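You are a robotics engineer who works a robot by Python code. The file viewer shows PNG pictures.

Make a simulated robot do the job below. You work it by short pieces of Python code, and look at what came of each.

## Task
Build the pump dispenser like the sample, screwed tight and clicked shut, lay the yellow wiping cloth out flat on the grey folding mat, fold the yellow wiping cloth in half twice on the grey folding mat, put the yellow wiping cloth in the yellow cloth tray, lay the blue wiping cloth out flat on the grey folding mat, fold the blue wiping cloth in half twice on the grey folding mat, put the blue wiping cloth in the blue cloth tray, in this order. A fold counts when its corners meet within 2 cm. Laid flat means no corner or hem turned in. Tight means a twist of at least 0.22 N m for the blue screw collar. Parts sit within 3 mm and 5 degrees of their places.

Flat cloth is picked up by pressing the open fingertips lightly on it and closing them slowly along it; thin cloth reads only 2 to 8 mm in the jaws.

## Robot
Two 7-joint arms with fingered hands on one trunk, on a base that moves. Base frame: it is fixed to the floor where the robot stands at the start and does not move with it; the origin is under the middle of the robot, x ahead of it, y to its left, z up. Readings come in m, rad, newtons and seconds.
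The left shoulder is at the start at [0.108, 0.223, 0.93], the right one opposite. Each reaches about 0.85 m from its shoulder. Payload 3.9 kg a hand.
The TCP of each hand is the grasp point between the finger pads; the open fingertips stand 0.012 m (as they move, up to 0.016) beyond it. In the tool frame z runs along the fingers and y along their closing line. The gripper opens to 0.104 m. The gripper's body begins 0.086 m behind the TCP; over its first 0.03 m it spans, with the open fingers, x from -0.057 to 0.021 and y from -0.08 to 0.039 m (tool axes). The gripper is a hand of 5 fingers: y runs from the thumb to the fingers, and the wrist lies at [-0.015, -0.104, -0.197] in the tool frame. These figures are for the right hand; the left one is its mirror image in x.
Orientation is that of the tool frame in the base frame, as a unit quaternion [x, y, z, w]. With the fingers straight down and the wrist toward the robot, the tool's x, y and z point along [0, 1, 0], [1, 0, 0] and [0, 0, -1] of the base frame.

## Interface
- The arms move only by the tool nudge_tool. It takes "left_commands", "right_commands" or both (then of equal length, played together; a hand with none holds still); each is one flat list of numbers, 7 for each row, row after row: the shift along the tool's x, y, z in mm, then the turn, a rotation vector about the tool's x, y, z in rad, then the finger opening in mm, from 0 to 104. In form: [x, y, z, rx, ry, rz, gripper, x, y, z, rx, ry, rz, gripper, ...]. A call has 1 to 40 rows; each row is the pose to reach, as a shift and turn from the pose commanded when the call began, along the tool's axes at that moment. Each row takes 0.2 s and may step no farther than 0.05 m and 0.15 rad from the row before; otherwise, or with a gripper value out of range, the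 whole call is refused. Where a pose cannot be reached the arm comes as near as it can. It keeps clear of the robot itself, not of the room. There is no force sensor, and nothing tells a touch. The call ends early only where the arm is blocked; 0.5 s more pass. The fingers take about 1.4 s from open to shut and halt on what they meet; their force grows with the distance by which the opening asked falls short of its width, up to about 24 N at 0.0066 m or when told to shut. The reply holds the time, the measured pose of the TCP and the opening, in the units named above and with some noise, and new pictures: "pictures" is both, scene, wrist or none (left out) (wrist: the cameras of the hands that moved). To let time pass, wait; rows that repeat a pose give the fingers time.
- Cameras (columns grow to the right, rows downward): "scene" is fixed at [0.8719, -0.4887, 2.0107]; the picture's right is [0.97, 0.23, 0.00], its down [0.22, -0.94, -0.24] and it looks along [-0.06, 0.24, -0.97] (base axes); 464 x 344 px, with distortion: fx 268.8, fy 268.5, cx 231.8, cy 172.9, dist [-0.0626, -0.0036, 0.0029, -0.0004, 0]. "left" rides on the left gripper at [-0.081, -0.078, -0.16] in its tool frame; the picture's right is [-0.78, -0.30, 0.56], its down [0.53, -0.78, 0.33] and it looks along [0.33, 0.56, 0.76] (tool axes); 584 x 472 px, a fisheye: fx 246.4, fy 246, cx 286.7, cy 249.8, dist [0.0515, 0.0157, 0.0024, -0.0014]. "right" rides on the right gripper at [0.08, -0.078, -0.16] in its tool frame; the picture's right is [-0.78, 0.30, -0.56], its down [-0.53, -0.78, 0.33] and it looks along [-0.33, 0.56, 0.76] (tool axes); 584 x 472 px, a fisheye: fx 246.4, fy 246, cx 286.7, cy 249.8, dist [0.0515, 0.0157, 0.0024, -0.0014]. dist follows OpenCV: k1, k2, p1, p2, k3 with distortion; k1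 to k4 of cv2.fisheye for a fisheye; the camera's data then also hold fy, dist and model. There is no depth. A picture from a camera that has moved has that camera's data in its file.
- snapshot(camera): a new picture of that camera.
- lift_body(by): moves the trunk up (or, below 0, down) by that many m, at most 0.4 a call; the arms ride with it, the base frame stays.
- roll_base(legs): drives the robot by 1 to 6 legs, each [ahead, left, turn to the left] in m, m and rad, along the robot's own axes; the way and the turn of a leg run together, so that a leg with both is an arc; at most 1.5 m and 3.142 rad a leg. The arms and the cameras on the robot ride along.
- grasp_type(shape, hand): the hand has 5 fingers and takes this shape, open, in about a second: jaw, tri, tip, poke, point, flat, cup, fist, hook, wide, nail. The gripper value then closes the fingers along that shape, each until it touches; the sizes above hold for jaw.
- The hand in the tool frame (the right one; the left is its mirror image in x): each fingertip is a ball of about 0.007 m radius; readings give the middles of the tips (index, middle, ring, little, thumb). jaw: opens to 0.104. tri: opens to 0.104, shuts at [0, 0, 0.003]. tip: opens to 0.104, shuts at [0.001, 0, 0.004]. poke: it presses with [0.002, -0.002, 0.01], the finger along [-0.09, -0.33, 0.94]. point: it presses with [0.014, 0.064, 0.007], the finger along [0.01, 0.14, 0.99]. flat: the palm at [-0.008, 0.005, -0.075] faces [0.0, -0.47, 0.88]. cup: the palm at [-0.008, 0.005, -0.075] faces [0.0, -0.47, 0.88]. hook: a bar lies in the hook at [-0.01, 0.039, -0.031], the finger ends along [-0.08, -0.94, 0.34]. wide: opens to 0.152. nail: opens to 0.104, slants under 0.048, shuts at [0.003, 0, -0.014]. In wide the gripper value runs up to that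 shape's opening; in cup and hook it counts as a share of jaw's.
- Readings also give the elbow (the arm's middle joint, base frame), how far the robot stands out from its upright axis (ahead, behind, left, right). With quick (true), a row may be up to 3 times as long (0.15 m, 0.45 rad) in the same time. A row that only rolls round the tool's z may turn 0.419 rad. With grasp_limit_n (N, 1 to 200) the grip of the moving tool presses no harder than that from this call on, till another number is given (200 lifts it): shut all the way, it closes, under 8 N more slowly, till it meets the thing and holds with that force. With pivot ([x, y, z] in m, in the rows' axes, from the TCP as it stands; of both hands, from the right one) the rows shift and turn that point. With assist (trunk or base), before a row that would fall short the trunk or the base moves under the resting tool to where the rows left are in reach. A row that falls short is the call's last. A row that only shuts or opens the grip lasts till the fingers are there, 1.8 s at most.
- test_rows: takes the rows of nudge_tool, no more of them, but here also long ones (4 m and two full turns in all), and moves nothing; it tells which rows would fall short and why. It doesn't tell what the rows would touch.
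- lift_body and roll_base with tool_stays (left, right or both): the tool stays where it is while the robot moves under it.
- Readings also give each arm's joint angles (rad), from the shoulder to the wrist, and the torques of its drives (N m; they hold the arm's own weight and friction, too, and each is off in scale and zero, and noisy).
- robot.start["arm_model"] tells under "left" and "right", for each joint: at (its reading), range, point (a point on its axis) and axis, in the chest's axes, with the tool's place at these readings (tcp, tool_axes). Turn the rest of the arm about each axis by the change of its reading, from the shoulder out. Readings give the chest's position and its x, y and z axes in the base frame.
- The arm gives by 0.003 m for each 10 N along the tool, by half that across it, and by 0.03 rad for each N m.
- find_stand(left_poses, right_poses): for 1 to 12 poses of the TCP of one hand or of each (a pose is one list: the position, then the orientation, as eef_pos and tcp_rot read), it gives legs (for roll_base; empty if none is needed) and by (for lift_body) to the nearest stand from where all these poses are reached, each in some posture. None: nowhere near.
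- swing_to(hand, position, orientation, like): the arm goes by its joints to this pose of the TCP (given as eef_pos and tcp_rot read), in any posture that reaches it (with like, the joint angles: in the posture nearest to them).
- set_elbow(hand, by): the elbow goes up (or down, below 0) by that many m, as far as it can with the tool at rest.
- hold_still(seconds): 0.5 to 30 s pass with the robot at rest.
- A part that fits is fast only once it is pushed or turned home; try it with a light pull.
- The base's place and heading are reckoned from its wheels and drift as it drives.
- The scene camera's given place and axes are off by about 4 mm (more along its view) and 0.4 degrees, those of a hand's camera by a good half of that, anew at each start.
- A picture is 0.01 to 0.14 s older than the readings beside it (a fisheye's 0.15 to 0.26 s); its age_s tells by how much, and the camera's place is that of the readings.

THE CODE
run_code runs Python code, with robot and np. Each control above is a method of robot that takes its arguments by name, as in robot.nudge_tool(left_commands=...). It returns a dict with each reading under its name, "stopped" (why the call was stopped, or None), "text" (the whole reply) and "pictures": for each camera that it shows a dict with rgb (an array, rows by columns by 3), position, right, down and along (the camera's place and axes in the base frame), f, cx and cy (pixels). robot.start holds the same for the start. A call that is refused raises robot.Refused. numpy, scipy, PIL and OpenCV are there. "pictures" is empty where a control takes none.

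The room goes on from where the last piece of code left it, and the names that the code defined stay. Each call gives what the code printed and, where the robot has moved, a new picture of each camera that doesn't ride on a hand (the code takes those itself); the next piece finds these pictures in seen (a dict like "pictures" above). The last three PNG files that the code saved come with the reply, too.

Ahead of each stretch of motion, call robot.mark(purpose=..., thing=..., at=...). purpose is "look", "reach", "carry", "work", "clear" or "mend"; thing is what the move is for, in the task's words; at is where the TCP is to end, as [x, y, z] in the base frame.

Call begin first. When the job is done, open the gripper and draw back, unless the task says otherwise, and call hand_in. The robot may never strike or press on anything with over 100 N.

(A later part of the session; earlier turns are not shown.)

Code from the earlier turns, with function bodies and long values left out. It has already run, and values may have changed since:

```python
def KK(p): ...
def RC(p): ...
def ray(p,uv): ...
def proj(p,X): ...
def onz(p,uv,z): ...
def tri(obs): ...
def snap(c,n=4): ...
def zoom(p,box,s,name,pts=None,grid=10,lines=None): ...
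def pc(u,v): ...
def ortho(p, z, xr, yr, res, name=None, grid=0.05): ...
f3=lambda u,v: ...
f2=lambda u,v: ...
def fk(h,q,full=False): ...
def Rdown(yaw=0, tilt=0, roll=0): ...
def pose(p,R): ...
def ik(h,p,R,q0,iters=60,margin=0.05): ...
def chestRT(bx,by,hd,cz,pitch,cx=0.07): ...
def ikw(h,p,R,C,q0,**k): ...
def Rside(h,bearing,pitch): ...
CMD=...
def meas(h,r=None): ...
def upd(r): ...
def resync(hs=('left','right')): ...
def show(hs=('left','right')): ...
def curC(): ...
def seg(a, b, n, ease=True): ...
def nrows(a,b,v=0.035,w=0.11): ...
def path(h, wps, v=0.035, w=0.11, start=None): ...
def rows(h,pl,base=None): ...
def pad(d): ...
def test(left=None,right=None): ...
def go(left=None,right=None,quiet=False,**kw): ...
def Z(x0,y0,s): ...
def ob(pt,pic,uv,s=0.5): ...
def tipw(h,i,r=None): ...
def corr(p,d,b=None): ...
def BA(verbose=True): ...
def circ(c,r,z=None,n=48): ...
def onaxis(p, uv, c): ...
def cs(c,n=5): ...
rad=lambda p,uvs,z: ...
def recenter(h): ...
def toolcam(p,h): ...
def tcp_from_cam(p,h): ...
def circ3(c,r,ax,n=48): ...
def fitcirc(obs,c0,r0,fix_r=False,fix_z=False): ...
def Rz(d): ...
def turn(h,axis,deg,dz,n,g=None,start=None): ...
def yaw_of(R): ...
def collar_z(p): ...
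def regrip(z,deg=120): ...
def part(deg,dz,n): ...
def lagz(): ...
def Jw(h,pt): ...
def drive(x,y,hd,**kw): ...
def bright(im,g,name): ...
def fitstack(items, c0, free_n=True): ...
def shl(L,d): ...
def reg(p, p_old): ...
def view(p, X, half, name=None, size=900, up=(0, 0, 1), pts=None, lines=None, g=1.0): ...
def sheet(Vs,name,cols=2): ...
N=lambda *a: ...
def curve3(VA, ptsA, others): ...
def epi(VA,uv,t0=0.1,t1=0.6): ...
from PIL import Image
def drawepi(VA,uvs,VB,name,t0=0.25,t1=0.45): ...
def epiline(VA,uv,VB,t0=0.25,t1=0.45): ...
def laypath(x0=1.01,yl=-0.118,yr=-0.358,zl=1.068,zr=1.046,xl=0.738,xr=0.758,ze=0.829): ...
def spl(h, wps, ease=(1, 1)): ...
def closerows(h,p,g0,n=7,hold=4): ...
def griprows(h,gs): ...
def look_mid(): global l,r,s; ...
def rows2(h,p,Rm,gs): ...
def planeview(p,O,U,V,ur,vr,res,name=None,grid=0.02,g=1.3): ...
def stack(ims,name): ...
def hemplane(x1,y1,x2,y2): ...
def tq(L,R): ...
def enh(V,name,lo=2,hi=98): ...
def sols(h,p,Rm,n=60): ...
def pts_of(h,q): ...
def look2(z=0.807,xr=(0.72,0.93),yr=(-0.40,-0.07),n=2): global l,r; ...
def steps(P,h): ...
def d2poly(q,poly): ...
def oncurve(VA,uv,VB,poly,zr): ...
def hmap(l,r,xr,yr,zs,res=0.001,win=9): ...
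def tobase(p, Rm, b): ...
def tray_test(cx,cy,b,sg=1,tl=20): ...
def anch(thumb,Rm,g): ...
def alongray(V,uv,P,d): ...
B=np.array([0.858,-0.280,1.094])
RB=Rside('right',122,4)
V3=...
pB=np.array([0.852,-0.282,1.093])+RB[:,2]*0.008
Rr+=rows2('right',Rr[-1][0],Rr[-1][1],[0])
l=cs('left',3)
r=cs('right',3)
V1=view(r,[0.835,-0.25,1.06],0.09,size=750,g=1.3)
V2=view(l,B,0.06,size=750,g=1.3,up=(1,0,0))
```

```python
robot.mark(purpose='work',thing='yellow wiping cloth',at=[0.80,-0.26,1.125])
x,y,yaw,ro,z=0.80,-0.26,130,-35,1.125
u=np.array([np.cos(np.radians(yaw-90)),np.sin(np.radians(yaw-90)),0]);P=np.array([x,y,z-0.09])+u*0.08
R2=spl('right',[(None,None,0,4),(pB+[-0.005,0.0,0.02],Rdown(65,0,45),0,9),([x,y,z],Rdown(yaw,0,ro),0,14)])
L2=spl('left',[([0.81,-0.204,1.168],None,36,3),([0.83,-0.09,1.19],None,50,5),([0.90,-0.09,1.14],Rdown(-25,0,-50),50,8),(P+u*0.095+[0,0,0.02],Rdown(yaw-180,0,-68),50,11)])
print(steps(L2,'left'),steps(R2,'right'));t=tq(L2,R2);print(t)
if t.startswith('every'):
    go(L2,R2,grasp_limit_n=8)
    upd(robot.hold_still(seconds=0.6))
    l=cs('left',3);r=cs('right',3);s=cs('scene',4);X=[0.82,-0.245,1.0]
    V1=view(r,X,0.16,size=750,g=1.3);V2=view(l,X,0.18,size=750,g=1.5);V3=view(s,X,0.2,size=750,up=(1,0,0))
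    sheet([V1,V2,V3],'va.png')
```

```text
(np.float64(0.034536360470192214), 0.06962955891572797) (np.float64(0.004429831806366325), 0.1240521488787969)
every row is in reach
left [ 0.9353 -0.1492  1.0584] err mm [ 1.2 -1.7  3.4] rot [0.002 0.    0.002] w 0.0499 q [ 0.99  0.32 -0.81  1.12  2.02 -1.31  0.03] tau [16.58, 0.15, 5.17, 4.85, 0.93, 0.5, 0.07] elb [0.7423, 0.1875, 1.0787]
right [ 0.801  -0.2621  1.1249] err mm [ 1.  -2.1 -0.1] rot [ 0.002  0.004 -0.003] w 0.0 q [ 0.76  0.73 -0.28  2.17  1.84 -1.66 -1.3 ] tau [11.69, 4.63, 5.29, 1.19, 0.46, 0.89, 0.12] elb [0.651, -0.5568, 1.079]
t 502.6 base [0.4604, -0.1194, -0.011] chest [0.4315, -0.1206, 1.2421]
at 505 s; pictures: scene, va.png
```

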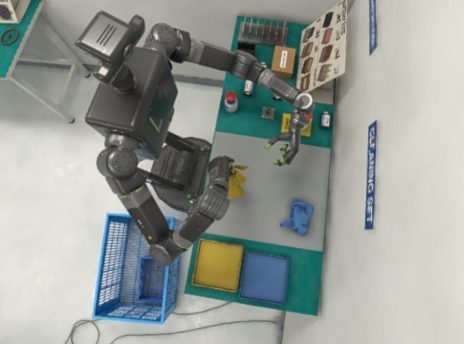

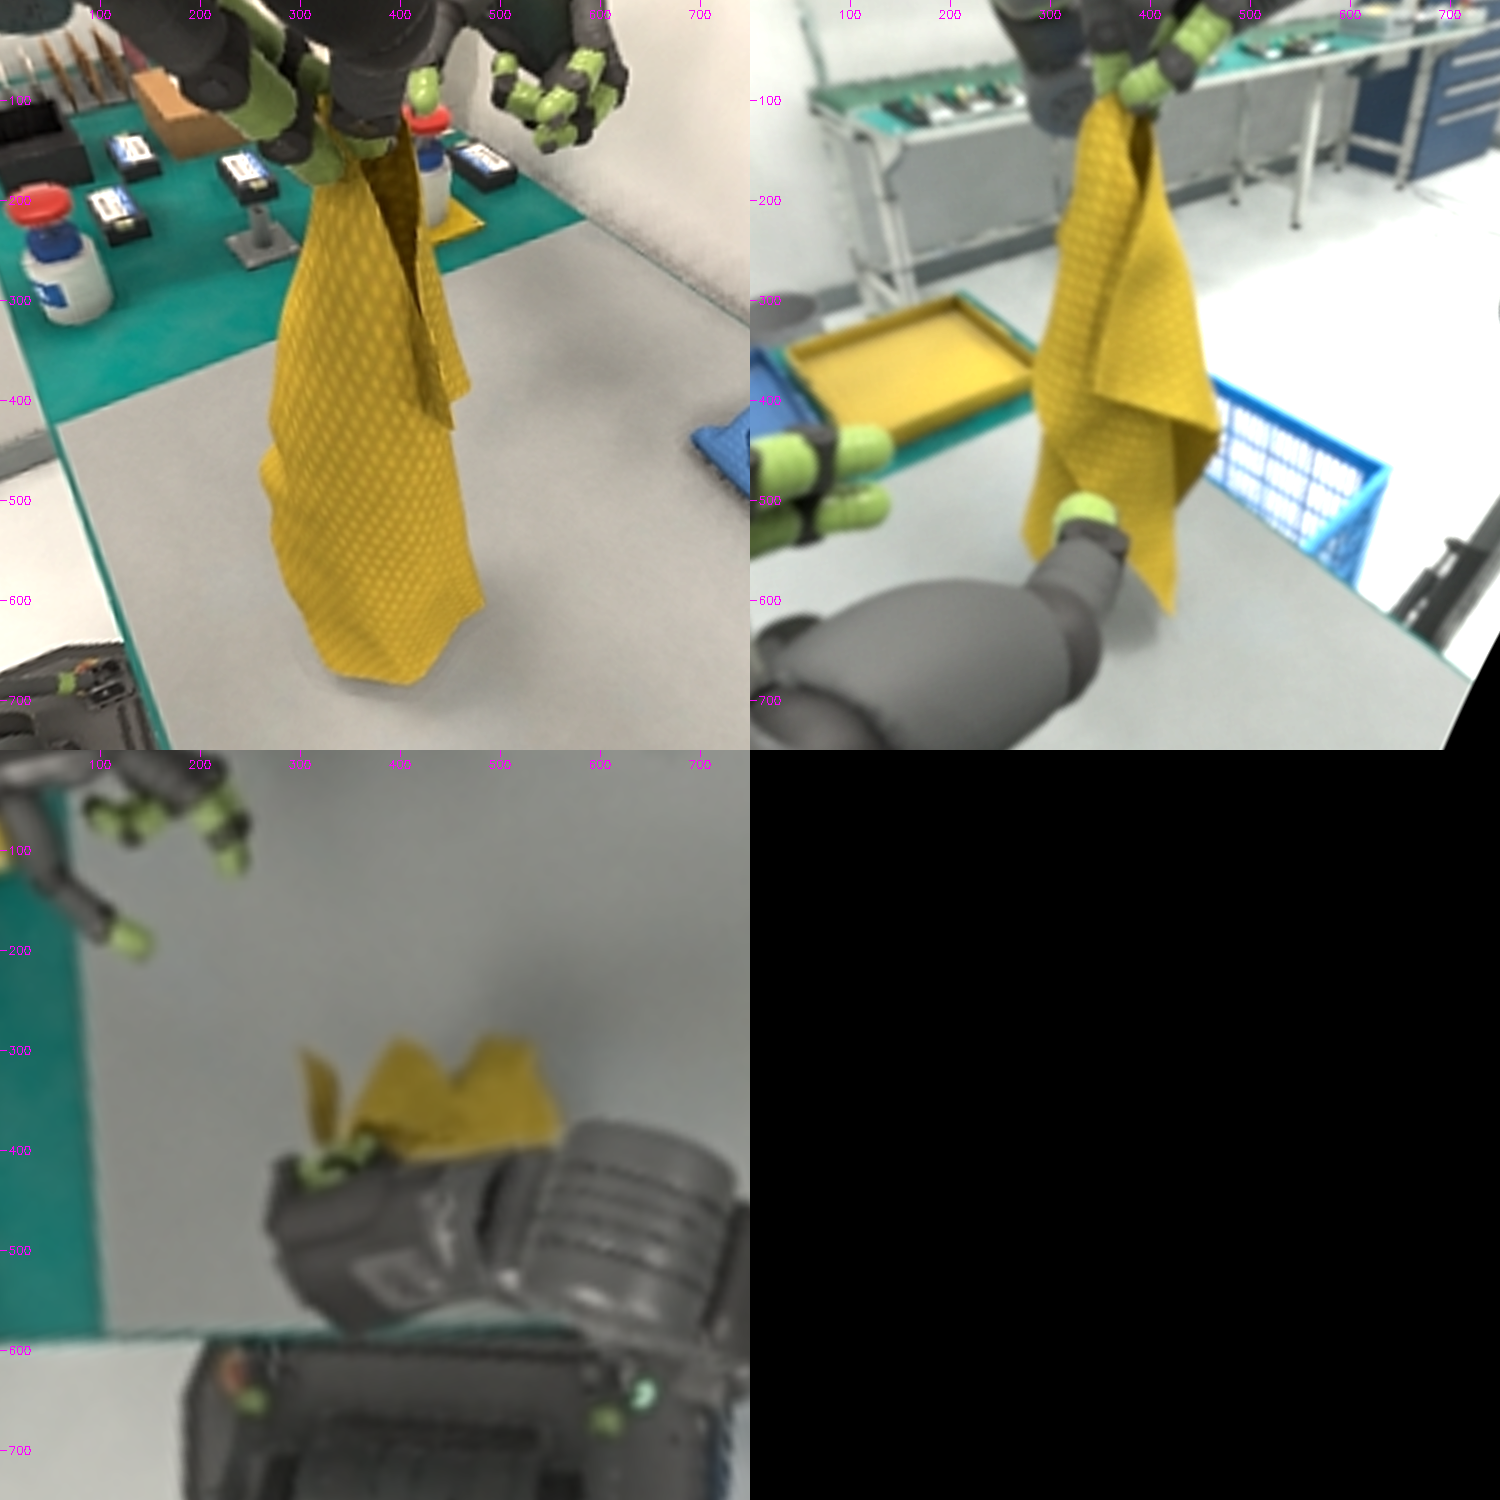

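```python
X=[0.835,-0.25,1.03]
V1=view(r,X,0.085,size=750,g=1.3);V2=view(l,X,0.085,size=750,g=1.25)
V2['rgb']=np.clip((V2['rgb'].astype(float)-np.array([120,100,0]))*2+[100,90,0],0,255).astype(np.uint8)
sheet([V1,V2],'va.png')
```

```text
at 505 s; pictures: va.png
```

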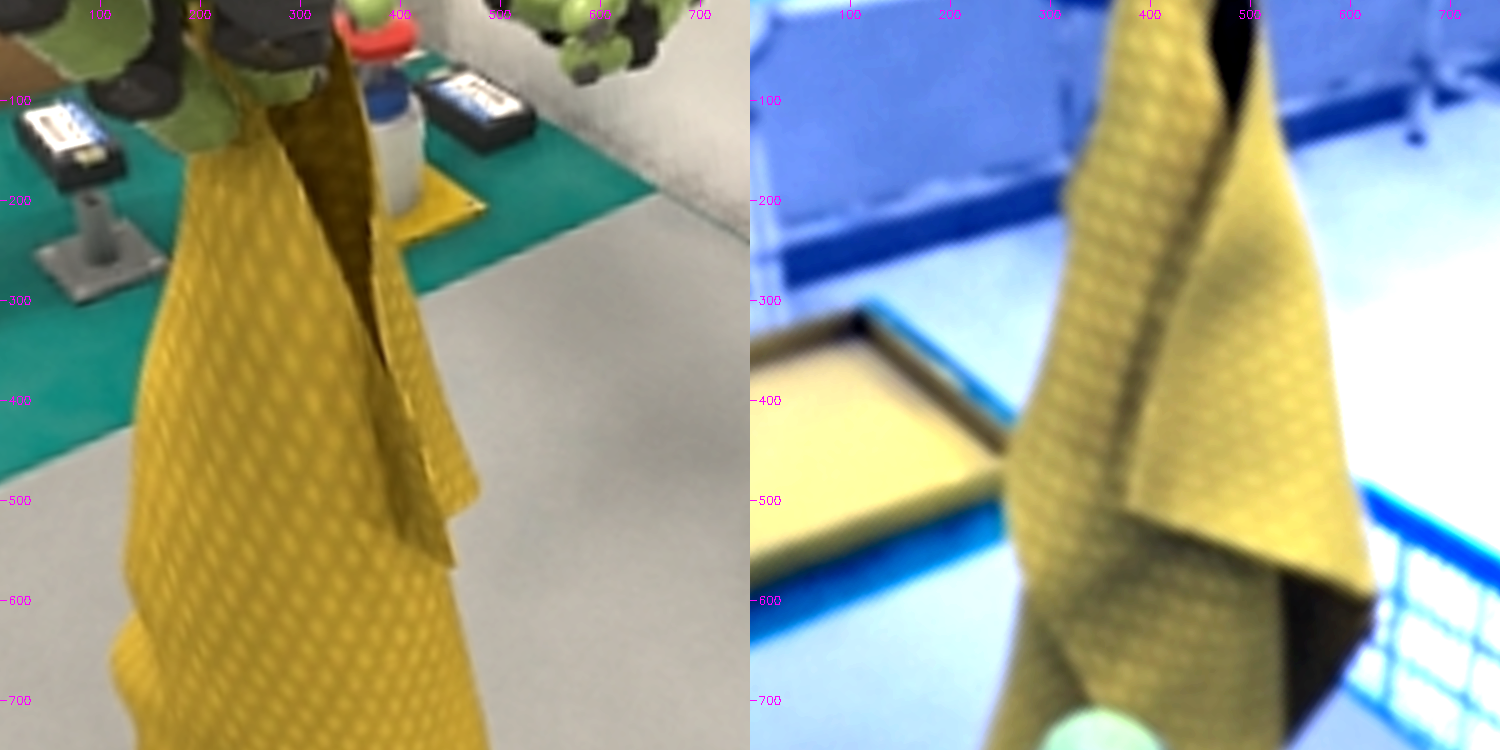

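```python
Bp=meas('right')[0]
P1,e=tri([(V1,(480,492)),(V2,(378,510))]);print(P1,e,np.linalg.norm(P1-Bp))
for uv in ((362,500),(258,470),(275,590),(300,620)):
    P2,e=tri([(V1,(455,568)),(V2,uv)]);print(uv,P2,np.round(e,1).tolist(),np.linalg.norm(P2-Bp))
V2n=view(l,X,0.085,size=750,g=1.25);drawepi(V1,[(455,568),(480,492),(390,525)],V2n,'va.png')
V3=view(s,X,0.10,size=750,up=(1,0,0));drawepi(V1,[(455,568),(480,492),(390,525)],V3,'vb.png')
```

```text
[ 0.8448 -0.2579  0.9928] [array([-54.2,   0.8]), array([-54.9,  -5.1])] 0.13925029519901902
(362, 500) [ 0.8353 -0.2711  0.9835] [[-33.0, 0.7], [-31.1, -2.2]] 0.14583836497915437
(258, 470) [ 0.8446 -0.281   0.9889] [[23.5, -2.3], [21.8, 1.7]] 0.14404245403784774
(275, 590) [ 0.8532 -0.2643  0.9656] [[8.3, -0.6], [8.6, 0.6]] 0.16765759705702268
(300, 620) [ 0.853  -0.259   0.9599] [[-4.7, 0.3], [-5.0, -0.4]] 0.17302290074228935
at 505 s; pictures: va.png, vb.png
```

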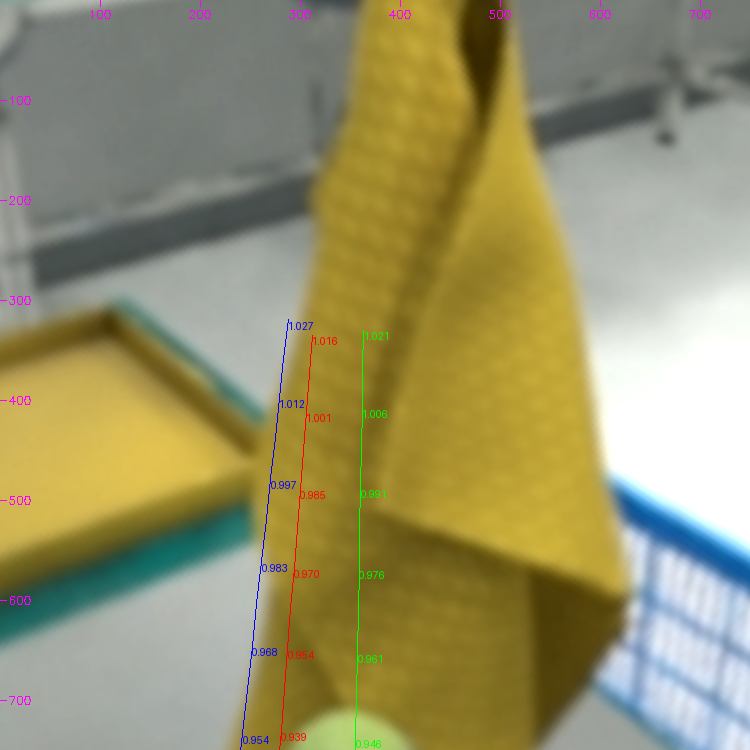

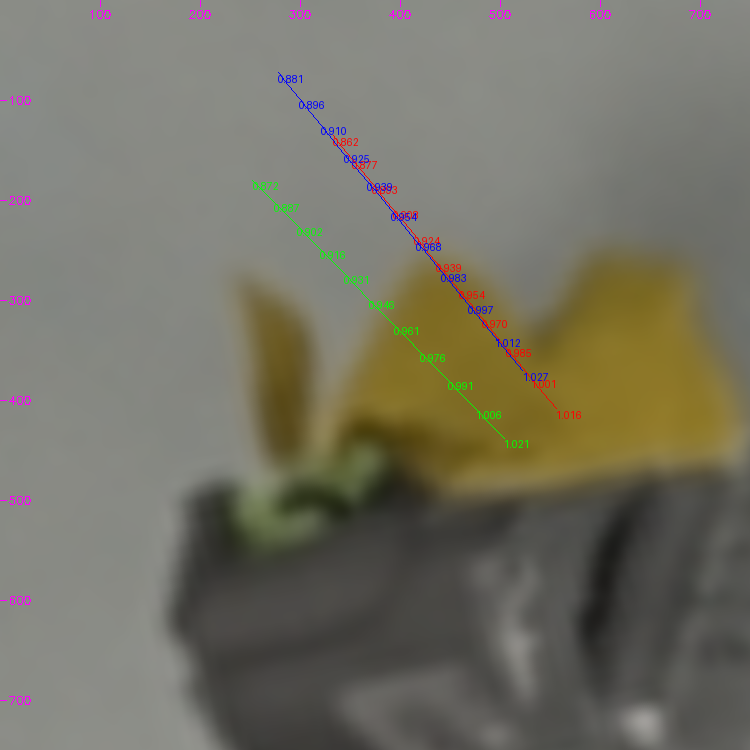

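```python
print(r['position'],l['position'],Bp)
P1,e=tri([(V2,(378,510)),(V3,(232,265))]);print(P1,e,np.linalg.norm(P1-Bp),proj(V1,P1))
print(alongray(V2,(378,510),Bp,0.125))
print(alongray(V1,(455,568),Bp,0.125),alongray(V1,(480,492),Bp,0.125))
Image.fromarray(np.hstack([r['rgb'],l['rgb']])).resize((1752,708),Image.BICUBIC).save('va.png')
```

```text
[ 0.7287 -0.423   1.2085] [ 0.9766 -0.0161  1.189 ] [ 0.801  -0.262   1.1249]
[ 0.8621 -0.2086  1.0276] [array([-11.9,   1.9]), array([-4. ,  7.9])] 0.1267275835082351 [[380.4929 255.995 ]]
[array([[ 0.8574, -0.2118,  1.0243]]), array([[ 0.8574, -0.2118,  1.0243]])]
[array([[ 0.7621, -0.3795,  1.1423]]), array([[ 0.8305, -0.2904,  1.0068]])] [array([[ 0.7641, -0.3791,  1.1486]]), array([[ 0.8465, -0.2769,  1.0094]])]
at 505 s; pictures: va.png
```

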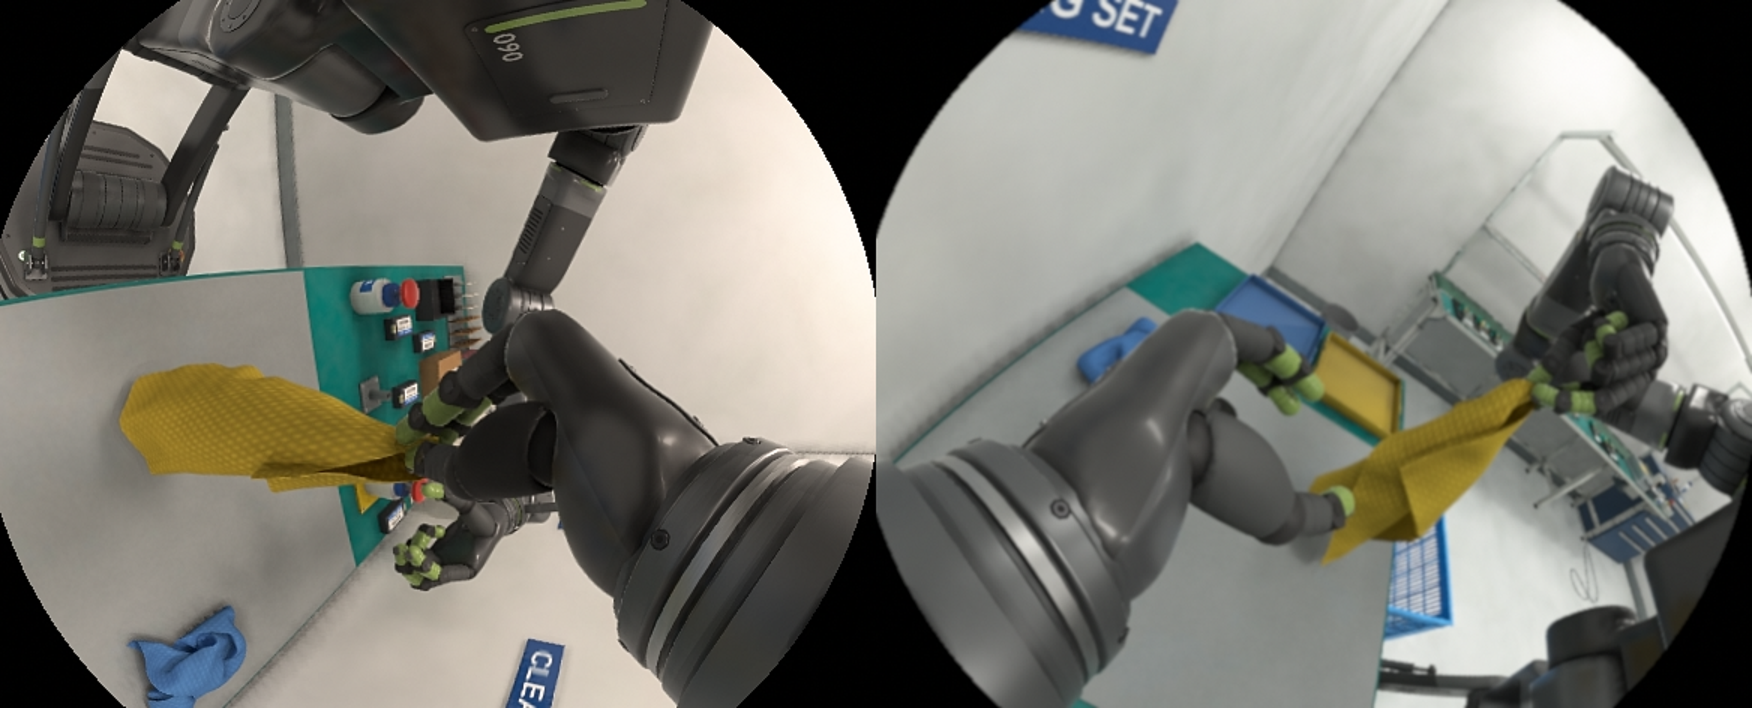

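```python
P1=np.array([0.859,-0.209,1.026]);RP=Rside('left',-152,12)
robot.mark(purpose='mend',thing='yellow wiping cloth',at=[float(v) for v in P1+RP[:,2]*0.015])
L=spl('left',[(P1-RP[:,2]*0.03,RP,44,6)])
print(steps(L,'left'));t=tq(L+spl('left',[(P1+RP[:,2]*0.015,RP,44,1)]),None);print(t)
if t.startswith('every'):
    l0=l
    go(L,None)
    l=cs('left',3);r=cs('right',3);s=cs('scene',4);X=P1
    V1=view(l0,X,0.05,size=700,g=1.25);V2=view(l,X,0.05,size=700,g=1.25);V3=view(s,X,0.07,size=700,up=(1,0,0));V4=view(r,X,0.05,size=700,g=1.3)
    sheet([V1,V2,V3,V4],'vc.png')
```

```text
(np.float64(0.015772837843714343), 0.04540409989916583)
every row is in reach
left [ 0.885  -0.1969  1.0327] err mm [ 0.1 -1.7  0.5] rot [0.001 0.002 0.001] w 0.0443 q [ 0.94  0.15 -0.83  0.96  2.1  -1.46 -0.05] tau [17.05, -1.55, 4.19, 5.0, 1.04, 0.11, 0.03] elb [0.7434, 0.1379, 1.0598]
t 506.7 base [0.4604, -0.1194, -0.011] chest [0.4314, -0.121, 1.2421]
at 508 s; pictures: scene, vc.png
```

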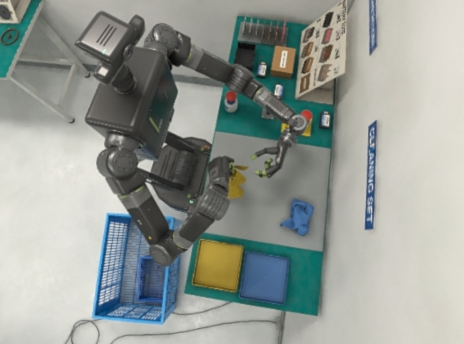

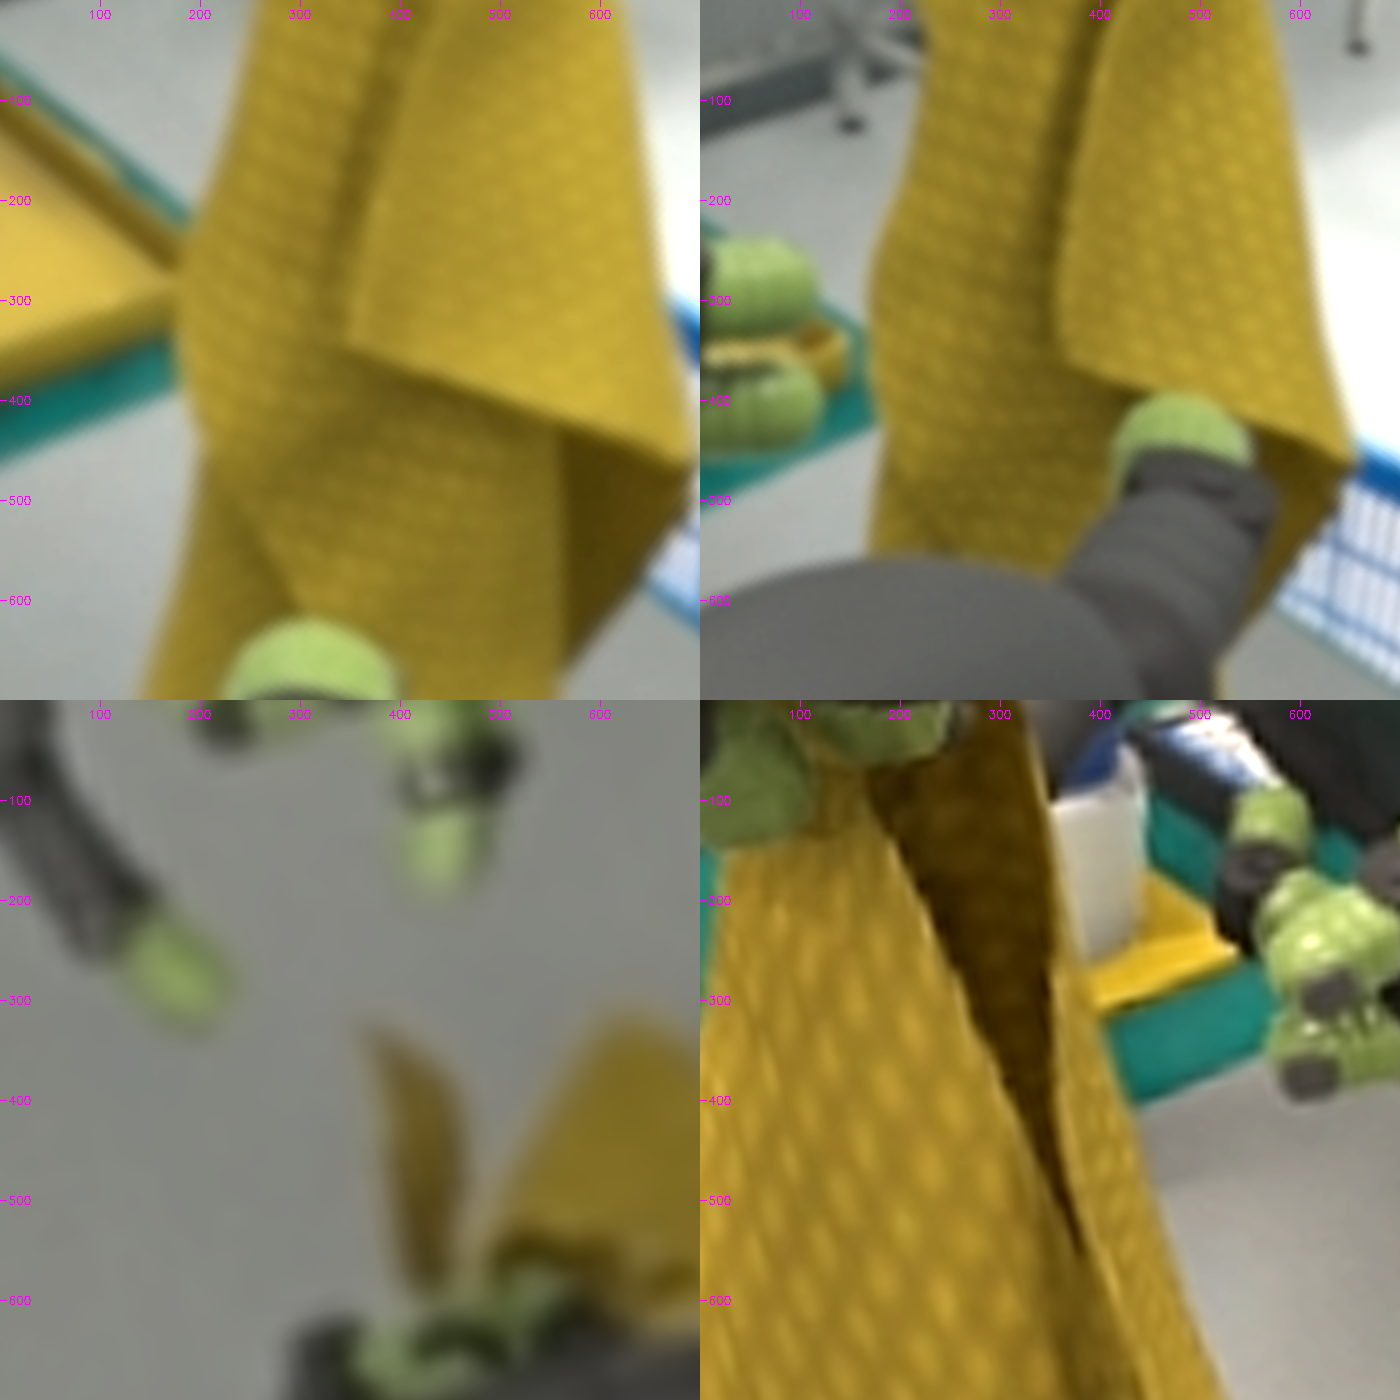

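```python
off=np.array([180,278])-proj(V3,tipw('left',4)).ravel();print(off,proj(V3,tipw('left',0)))
P1,e=tri([(V1,(350,345)),(V2,(360,358)),(V3,tuple(np.array([365,325])-off))]);print(P1,e)
RP=Rside('left',-158,12);d=np.array([np.cos(np.radians(-162)),np.sin(np.radians(-162)),0.17]);pp=P1+d/np.linalg.norm(d)*0.016;print(pp)
L=spl('left',[(pp+[0,0.0017,-0.0005],RP,44,4)]);L+=rows2('left',L[-1][0],RP,[0])
if np.linalg.norm(P1-[0.859,-0.209,1.026])<0.012:
    go(L,None,grasp_limit_n=8)
    l=cs('left',3);view(l,P1,0.05,'va.png',size=600,g=1.25)
```

```text
[ 19.0087 -24.8938] [[412.706  176.9111]]
[ 0.8589 -0.2081  1.0262] [array([3.9, 7. ]), array([-5.5, -6.5]), array([-0.5,  0.7])]
[ 0.8439 -0.213   1.0288]
left [ 0.8434 -0.2141  1.0311] err mm [-0.5 -2.8  2.8] rot [0.    0.003 0.004] w 0.0002 q [ 0.9   0.14 -0.87  1.06  2.11 -1.47 -0.03] tau [15.84, -1.11, 4.58, 5.15, 1.06, 0.24, 0.06] elb [0.7363, 0.1297, 1.0512]
t 511.0 base [0.4604, -0.1194, -0.011] chest [0.4313, -0.1211, 1.2422]
at 512 s; pictures: scene, va.png
```

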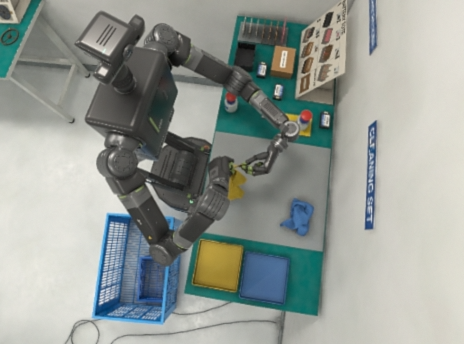

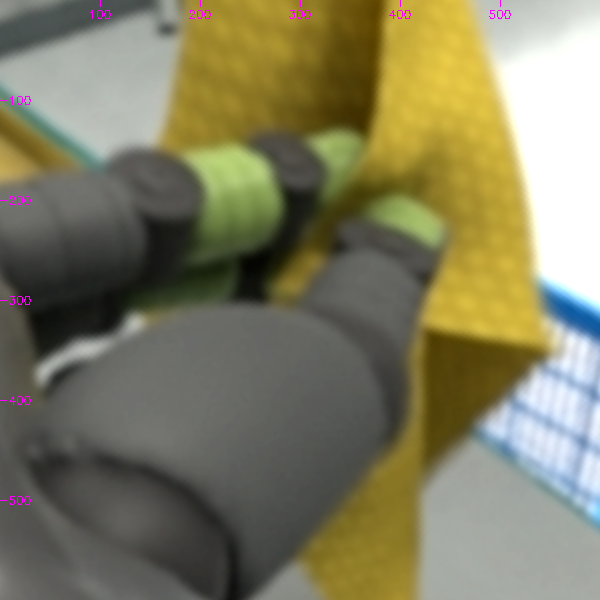

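```python
robot.mark(purpose='mend',thing='yellow wiping cloth',at=[0.80,-0.35,0.98])
p0=np.array(CMD['right'][0])
R2=spl('right',[(p0+[-0.002,-0.002,0.002],None,36,3),(p0+[-0.035,-0.05,0.025],Rdown(118,0,-22),50,3),([0.80,-0.39,1.09],Rdown(60,0,40),50,11),([0.81,-0.36,0.985],Rside('right',90,0),50,12)])
L2=spl('left',[(None,None,0,5),([0.85,-0.18,1.12],Rside('left',-130,35),0,8),([0.84,-0.165,1.225],Rside('left',-95,60),0,10)])
print(steps(L2,'left'),steps(R2,'right'));t=tq(L2,R2);print(t)
if t.startswith('every'):
    go(L2,R2,grasp_limit_n=8)
    l=cs('left',3);r=cs('right',3);s=cs('scene',4);X=[0.83,-0.19,1.03]
    V1=view(r,X,0.24,size=750,g=1.3);V2=view(l,X,0.16,size=750,g=1.3,up=(1,0,0));V3=view(s,X,0.2,size=750,up=(1,0,0))
    sheet([V1,V2,V3],'va.png')
```

```text
(np.float64(0.016060793009801597), 0.0787335579205481) (np.float64(0.027890093808558513), 0.13148993075625223)
every row is in reach
left [ 0.8397 -0.1669  1.2278] err mm [-0.3 -1.9  2.8] rot [-0.006  0.    -0.001] w 0.0002 q [ 1.58  0.44 -1.04  2.12  1.18 -1.56  1.69] tau [13.31, 0.89, 6.36, -0.71, -0.79, 0.71, 0.05] elb [0.7768, 0.2254, 1.2562]
right [ 0.8082 -0.3605  0.9853] err mm [-1.8 -0.5  0.3] rot [-0.002  0.002 -0.   ] w 0.0478 q [-0.35  0.79  0.08  1.82  2.45 -0.82 -0.16] tau [4.57, 9.13, 5.53, 4.88, 0.8, -0.13, 0.03] elb [0.4062, -0.5786, 1.0197]
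t 519.4 base [0.4604, -0.1194, -0.011] chest [0.4306, -0.1205, 1.2423]
at 521 s; pictures: scene, va.png
```

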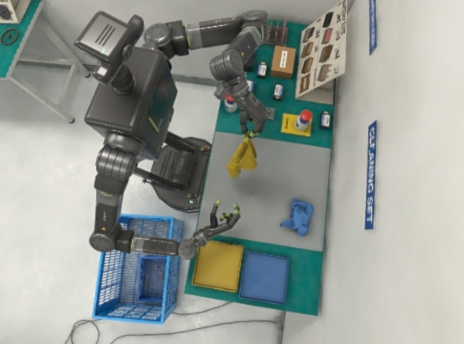

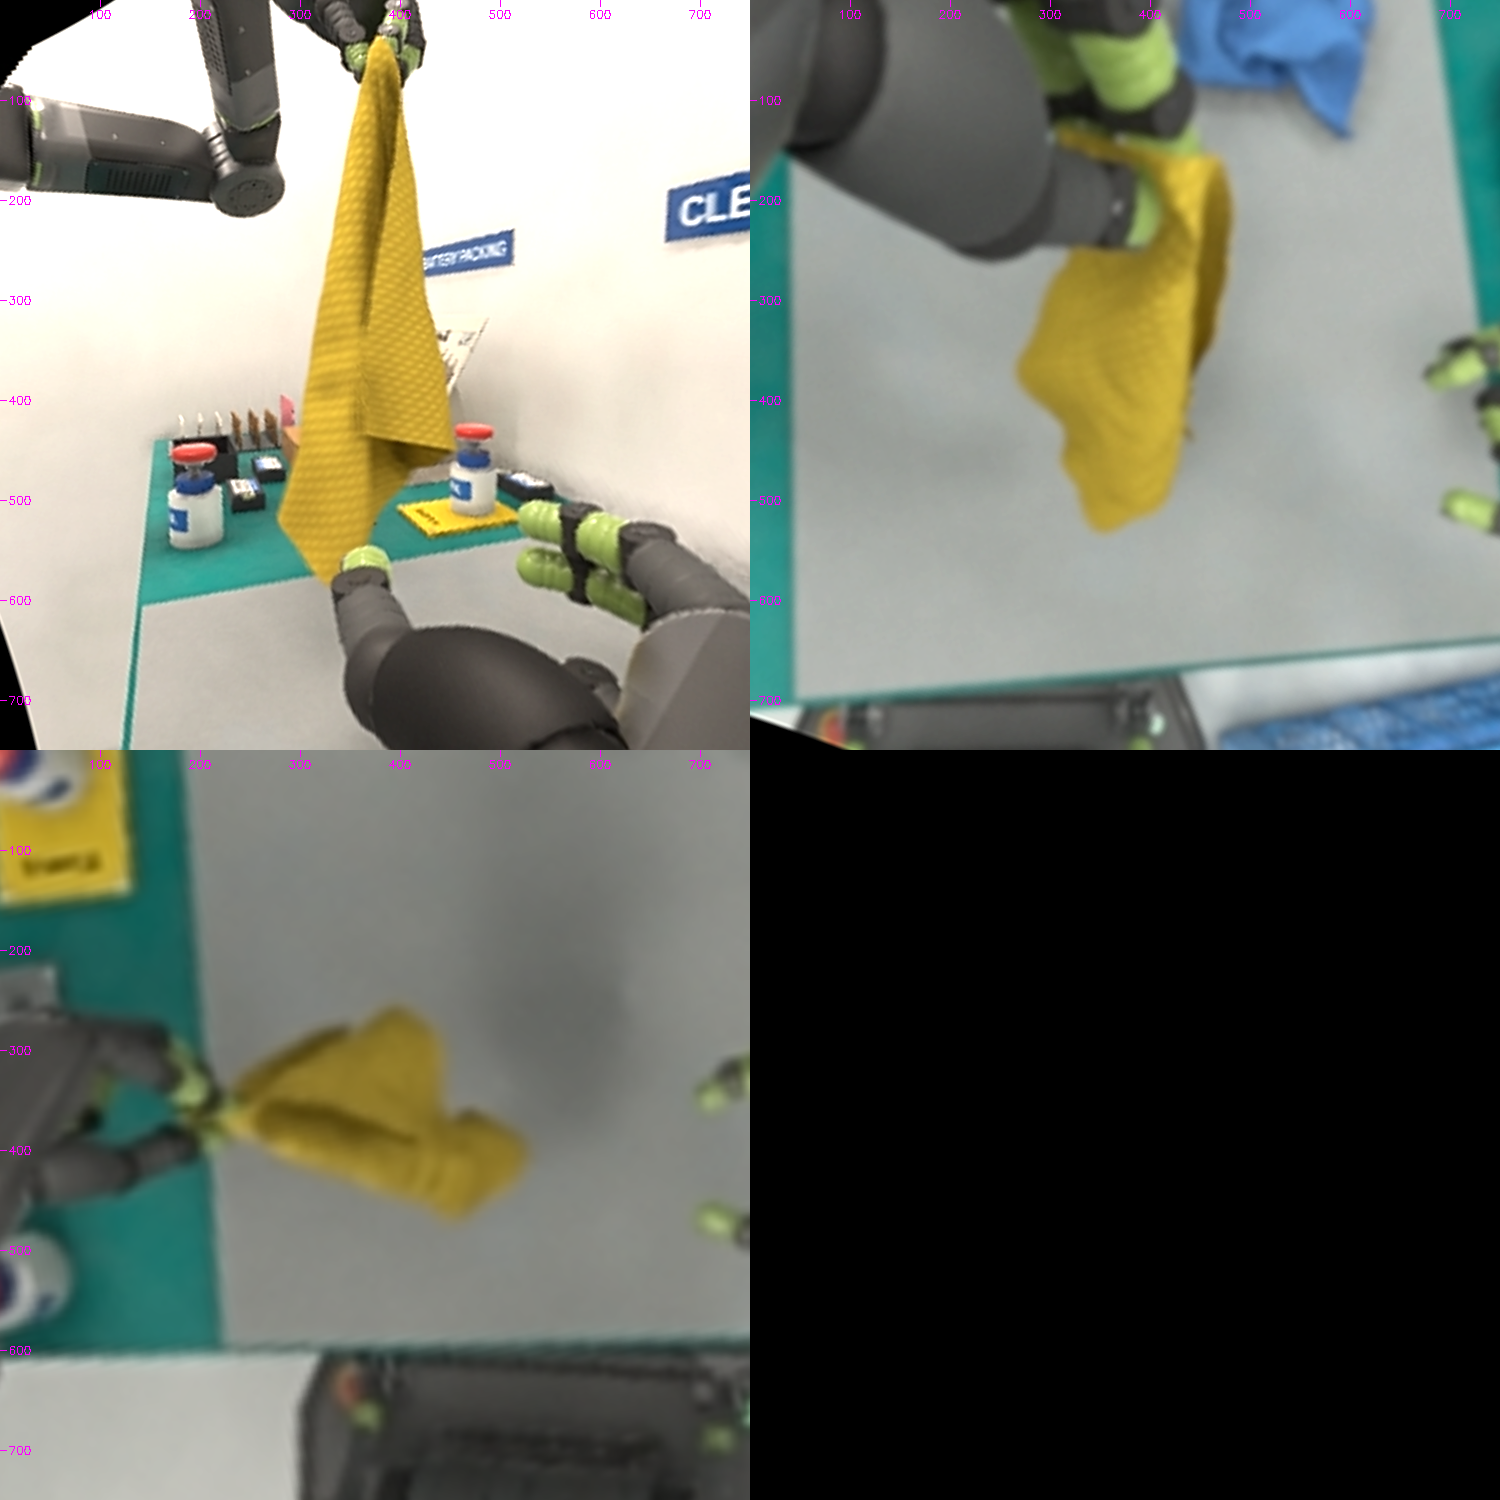

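```python
Lp=meas('left')[0]
P2,e=tri([(V1,(362,435)),(V2,(441,436))]);print(P2,e,np.linalg.norm(P2-Lp))
X=P2
Va=view(r,X,0.07,size=700,g=1.3);Vb=view(l,X,0.07,size=700,g=1.3,up=(1,0,0));Vc=view(s,X,0.07,size=700,up=(1,0,0))
sheet([Va,Vb,Vc],'va.png')
```

```text
[ 0.8096 -0.2245  0.9993] [array([-3.5,  0.6]), array([ 1.1, -4.4])] 0.23759629322512918
at 521 s; pictures: va.png
```

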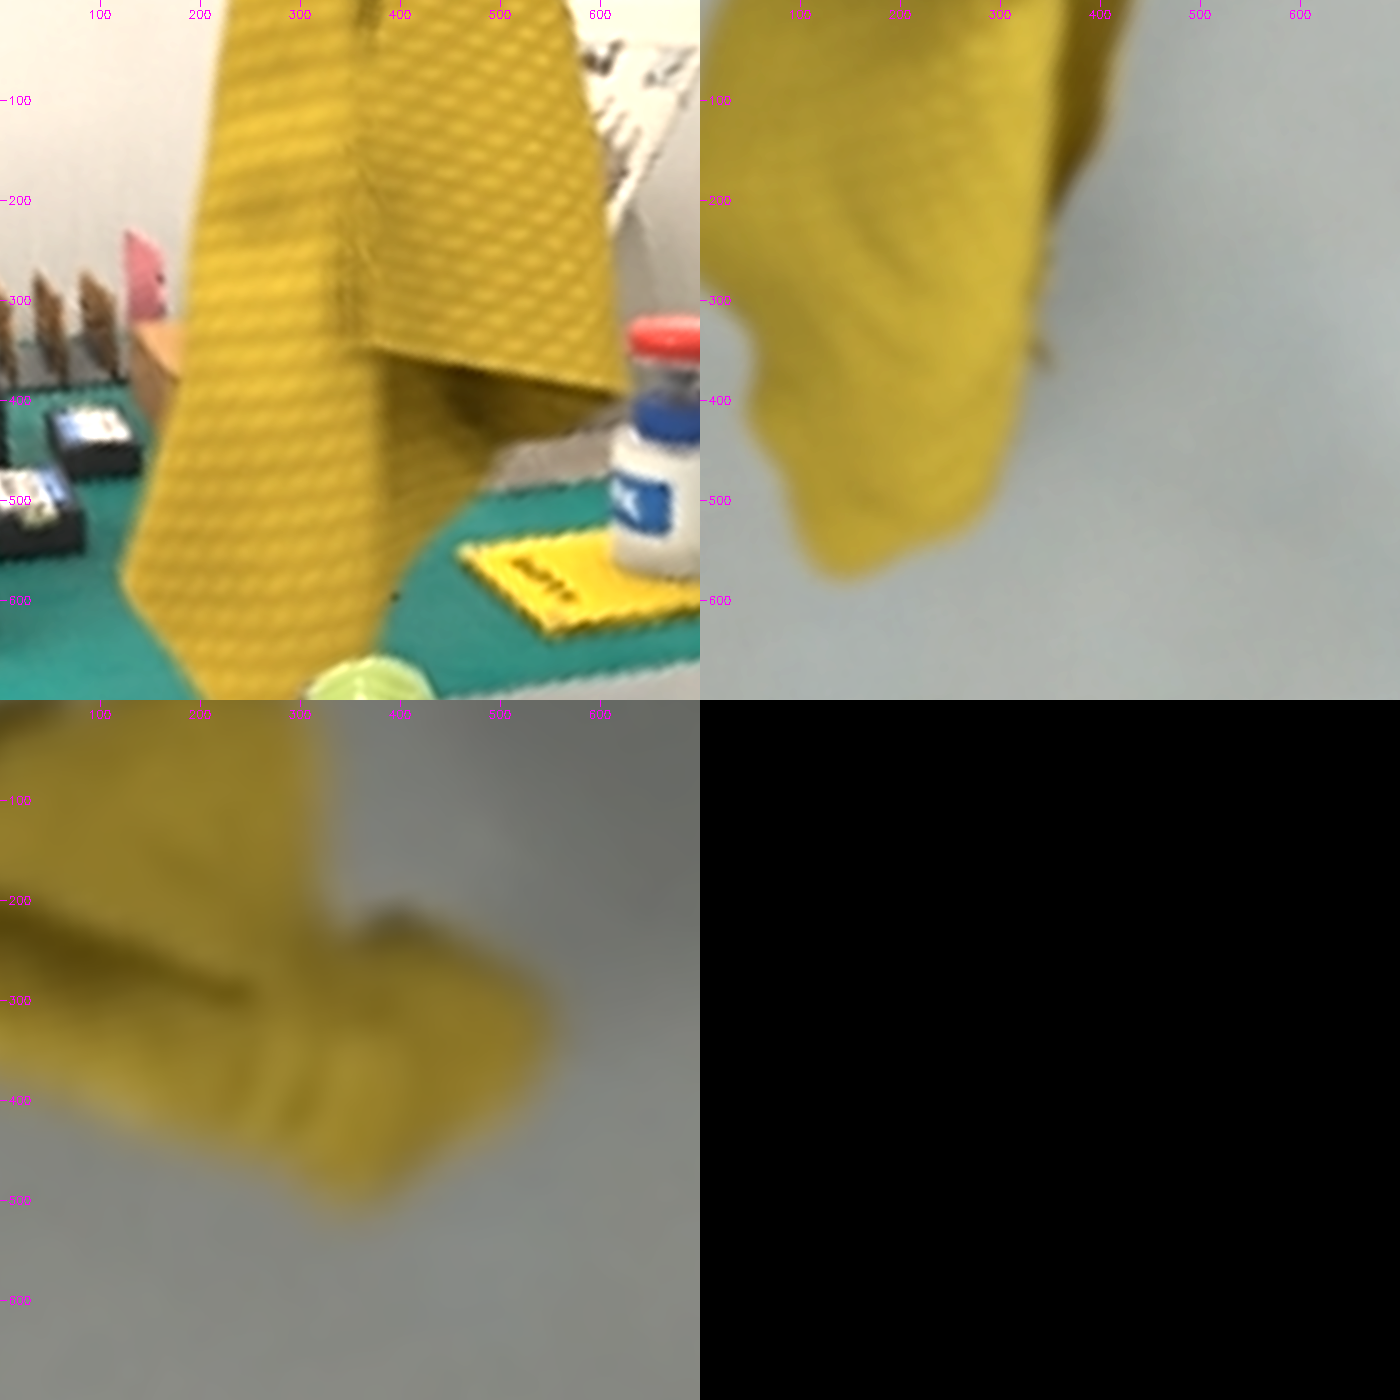

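```python
for nm,a,b in (('flap fold',(452,450),(405,255)),('near lobe L',(280,520),(460,468)),('near lobe L2',(280,520),(527,400)),('near lobe R',(378,510),(475,362))):
    P,e=tri([(V1,a),(V3,b)]);print(nm,P,np.round(e,1).tolist(),np.linalg.norm(P-Lp).round(3))
drawepi(Va,[(378,345),(630,395),(120,578),(385,520)],view(s,[0.83,-0.19,0.99],0.11,size=900,up=(1,0,0)),'va.png',0.28,0.44)
drawepi(Va,[(378,345),(630,395),(120,578),(385,520)],view(l,[0.83,-0.19,0.99],0.13,size=900,up=(1,0,0),g=1.3),'vb.png',0.28,0.44)
view(r,[0.82,-0.20,1.02],0.13,'vc.png',size=900,g=1.3);
```

```text
flap fold [ 0.8907 -0.1885  0.9754] [[7.1, 1.1], [-4.0, 7.7]] 0.258
near lobe L [ 0.7696 -0.2152  0.9496] [[7.9, 0.6], [-1.5, 7.8]] 0.291
near lobe L2 [ 0.7876 -0.2532  0.9613] [[52.2, 1.5], [-7.9, 47.4]] 0.285
near lobe R [ 0.8287 -0.2229  0.9515] [[10.8, 1.4], [-4.1, 10.7]] 0.282
at 521 s; pictures: va.png, vb.png, vc.png
```

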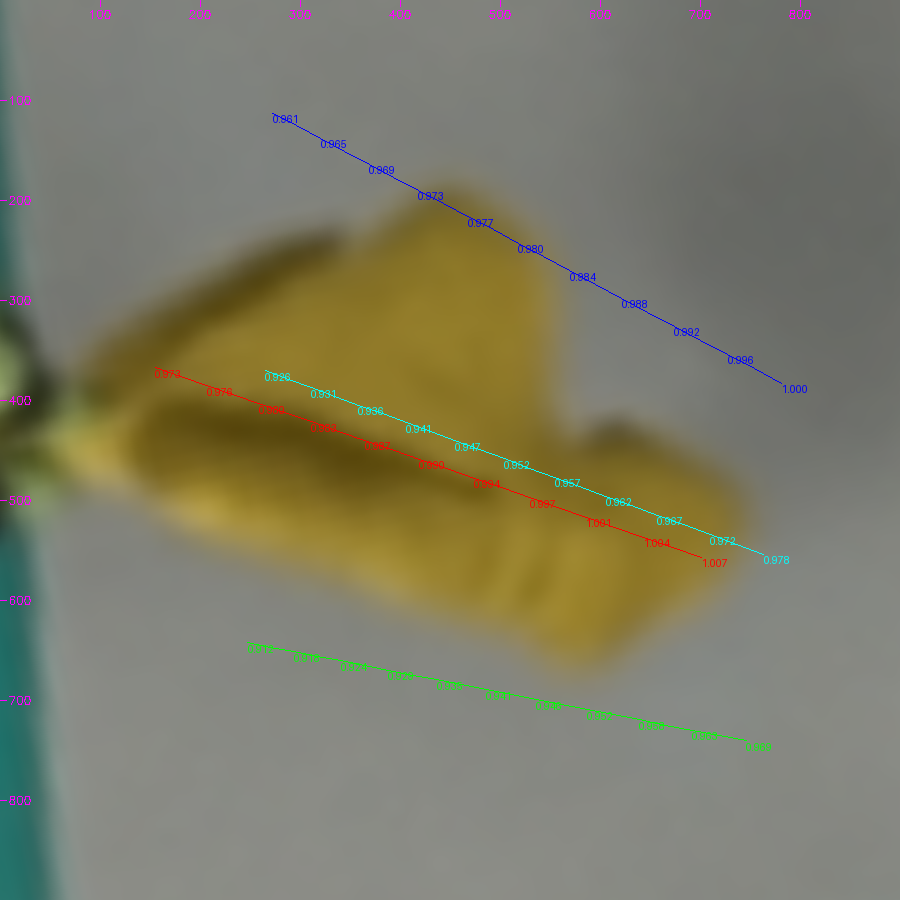

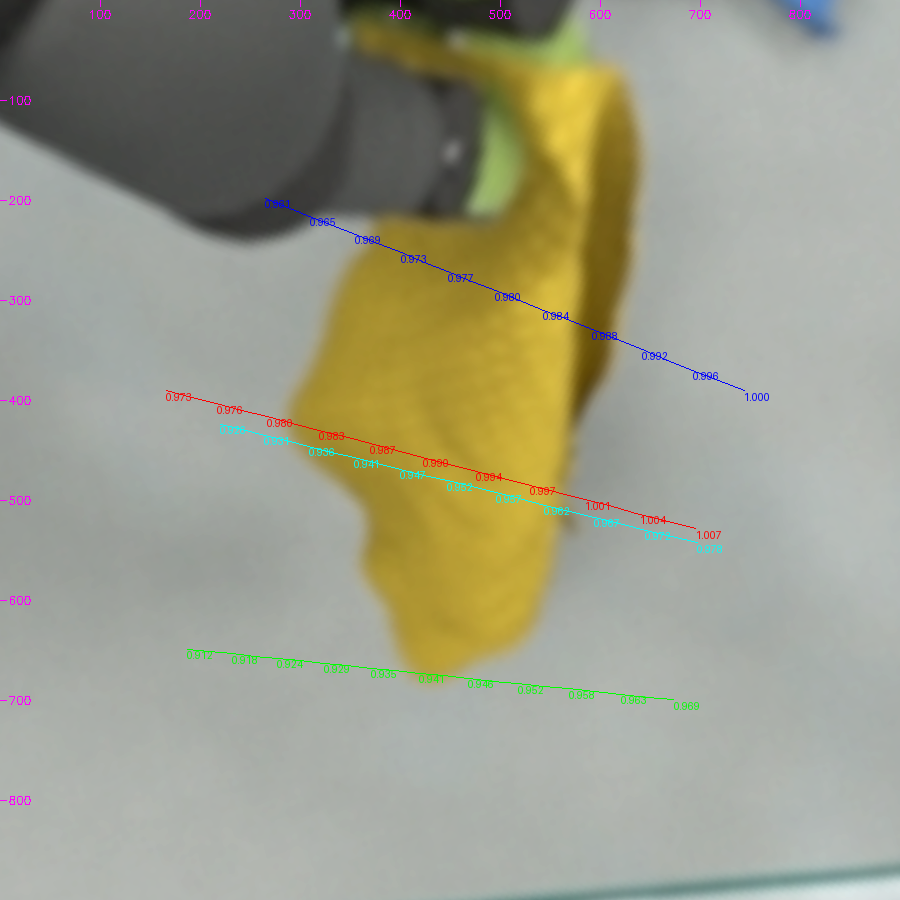

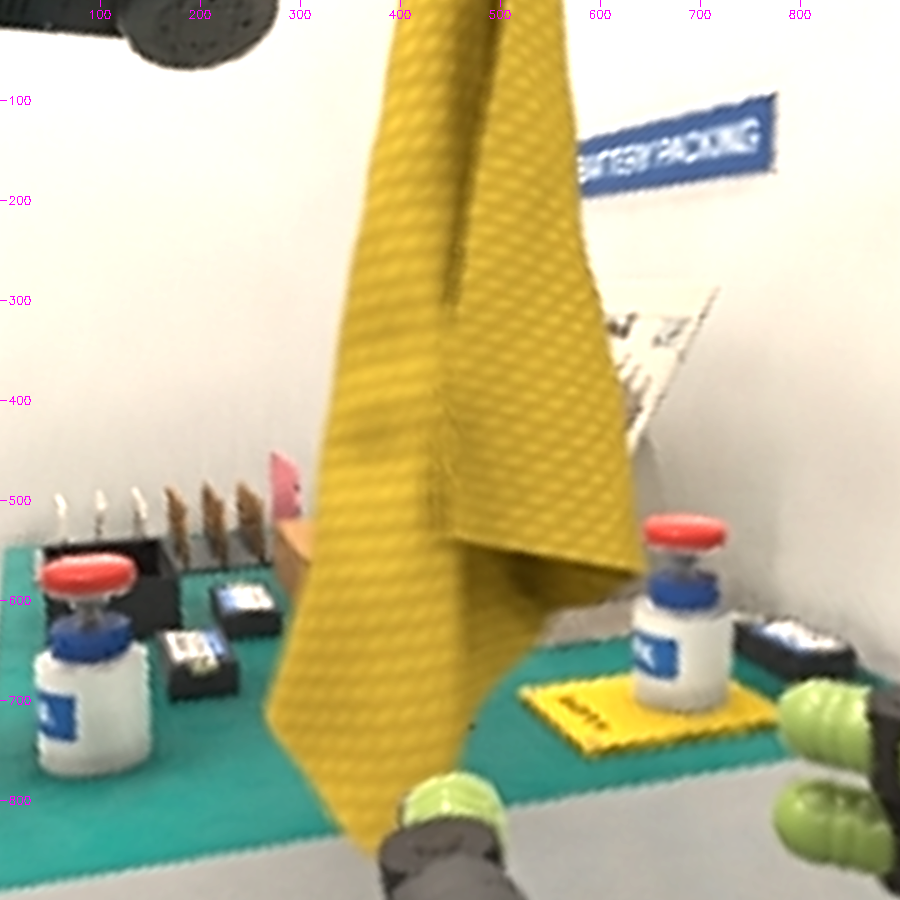

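```python
T=np.array([0.823,-0.219,1.005]);RT=Rside('right',68,-12)
robot.mark(purpose='reach',thing='yellow wiping cloth',at=[float(v) for v in T])
Rr=spl('right',[(T-RT[:,2]*0.045,RT,38,7)])
t=tq(None,Rr);print(t)
if t.startswith('every'):
    r0=r
    go(None,Rr)
    l=cs('left',3);r=cs('right',3);s=cs('scene',4);X=P2
    Va=view(r,X,0.05,size=700,g=1.3);Vb=view(l,X,0.06,size=700,g=1.3,up=(1,0,0));Vc=view(s,X,0.07,size=700,up=(1,0,0));Vd=view(r0,X,0.05,size=700,g=1.3)
    sheet([Va,Vb,Vc,Vd],'va.png')
```

```text
every row is in reach
right [ 0.8092 -0.26    0.9956] err mm [ 2.7 -0.2 -0. ] rot [ 0.001 -0.001  0.004] w 0.0386 q [-0.47  0.33 -0.04  2.08  2.29 -0.39 -0.29] tau [1.85, 3.34, 2.42, 6.58, 0.36, -0.57, -0.04] elb [0.3434, -0.4466, 0.9587]
t 523.6 base [0.4604, -0.1194, -0.011] chest [0.4299, -0.1196, 1.2427]
at 525 s; pictures: scene, va.png
```

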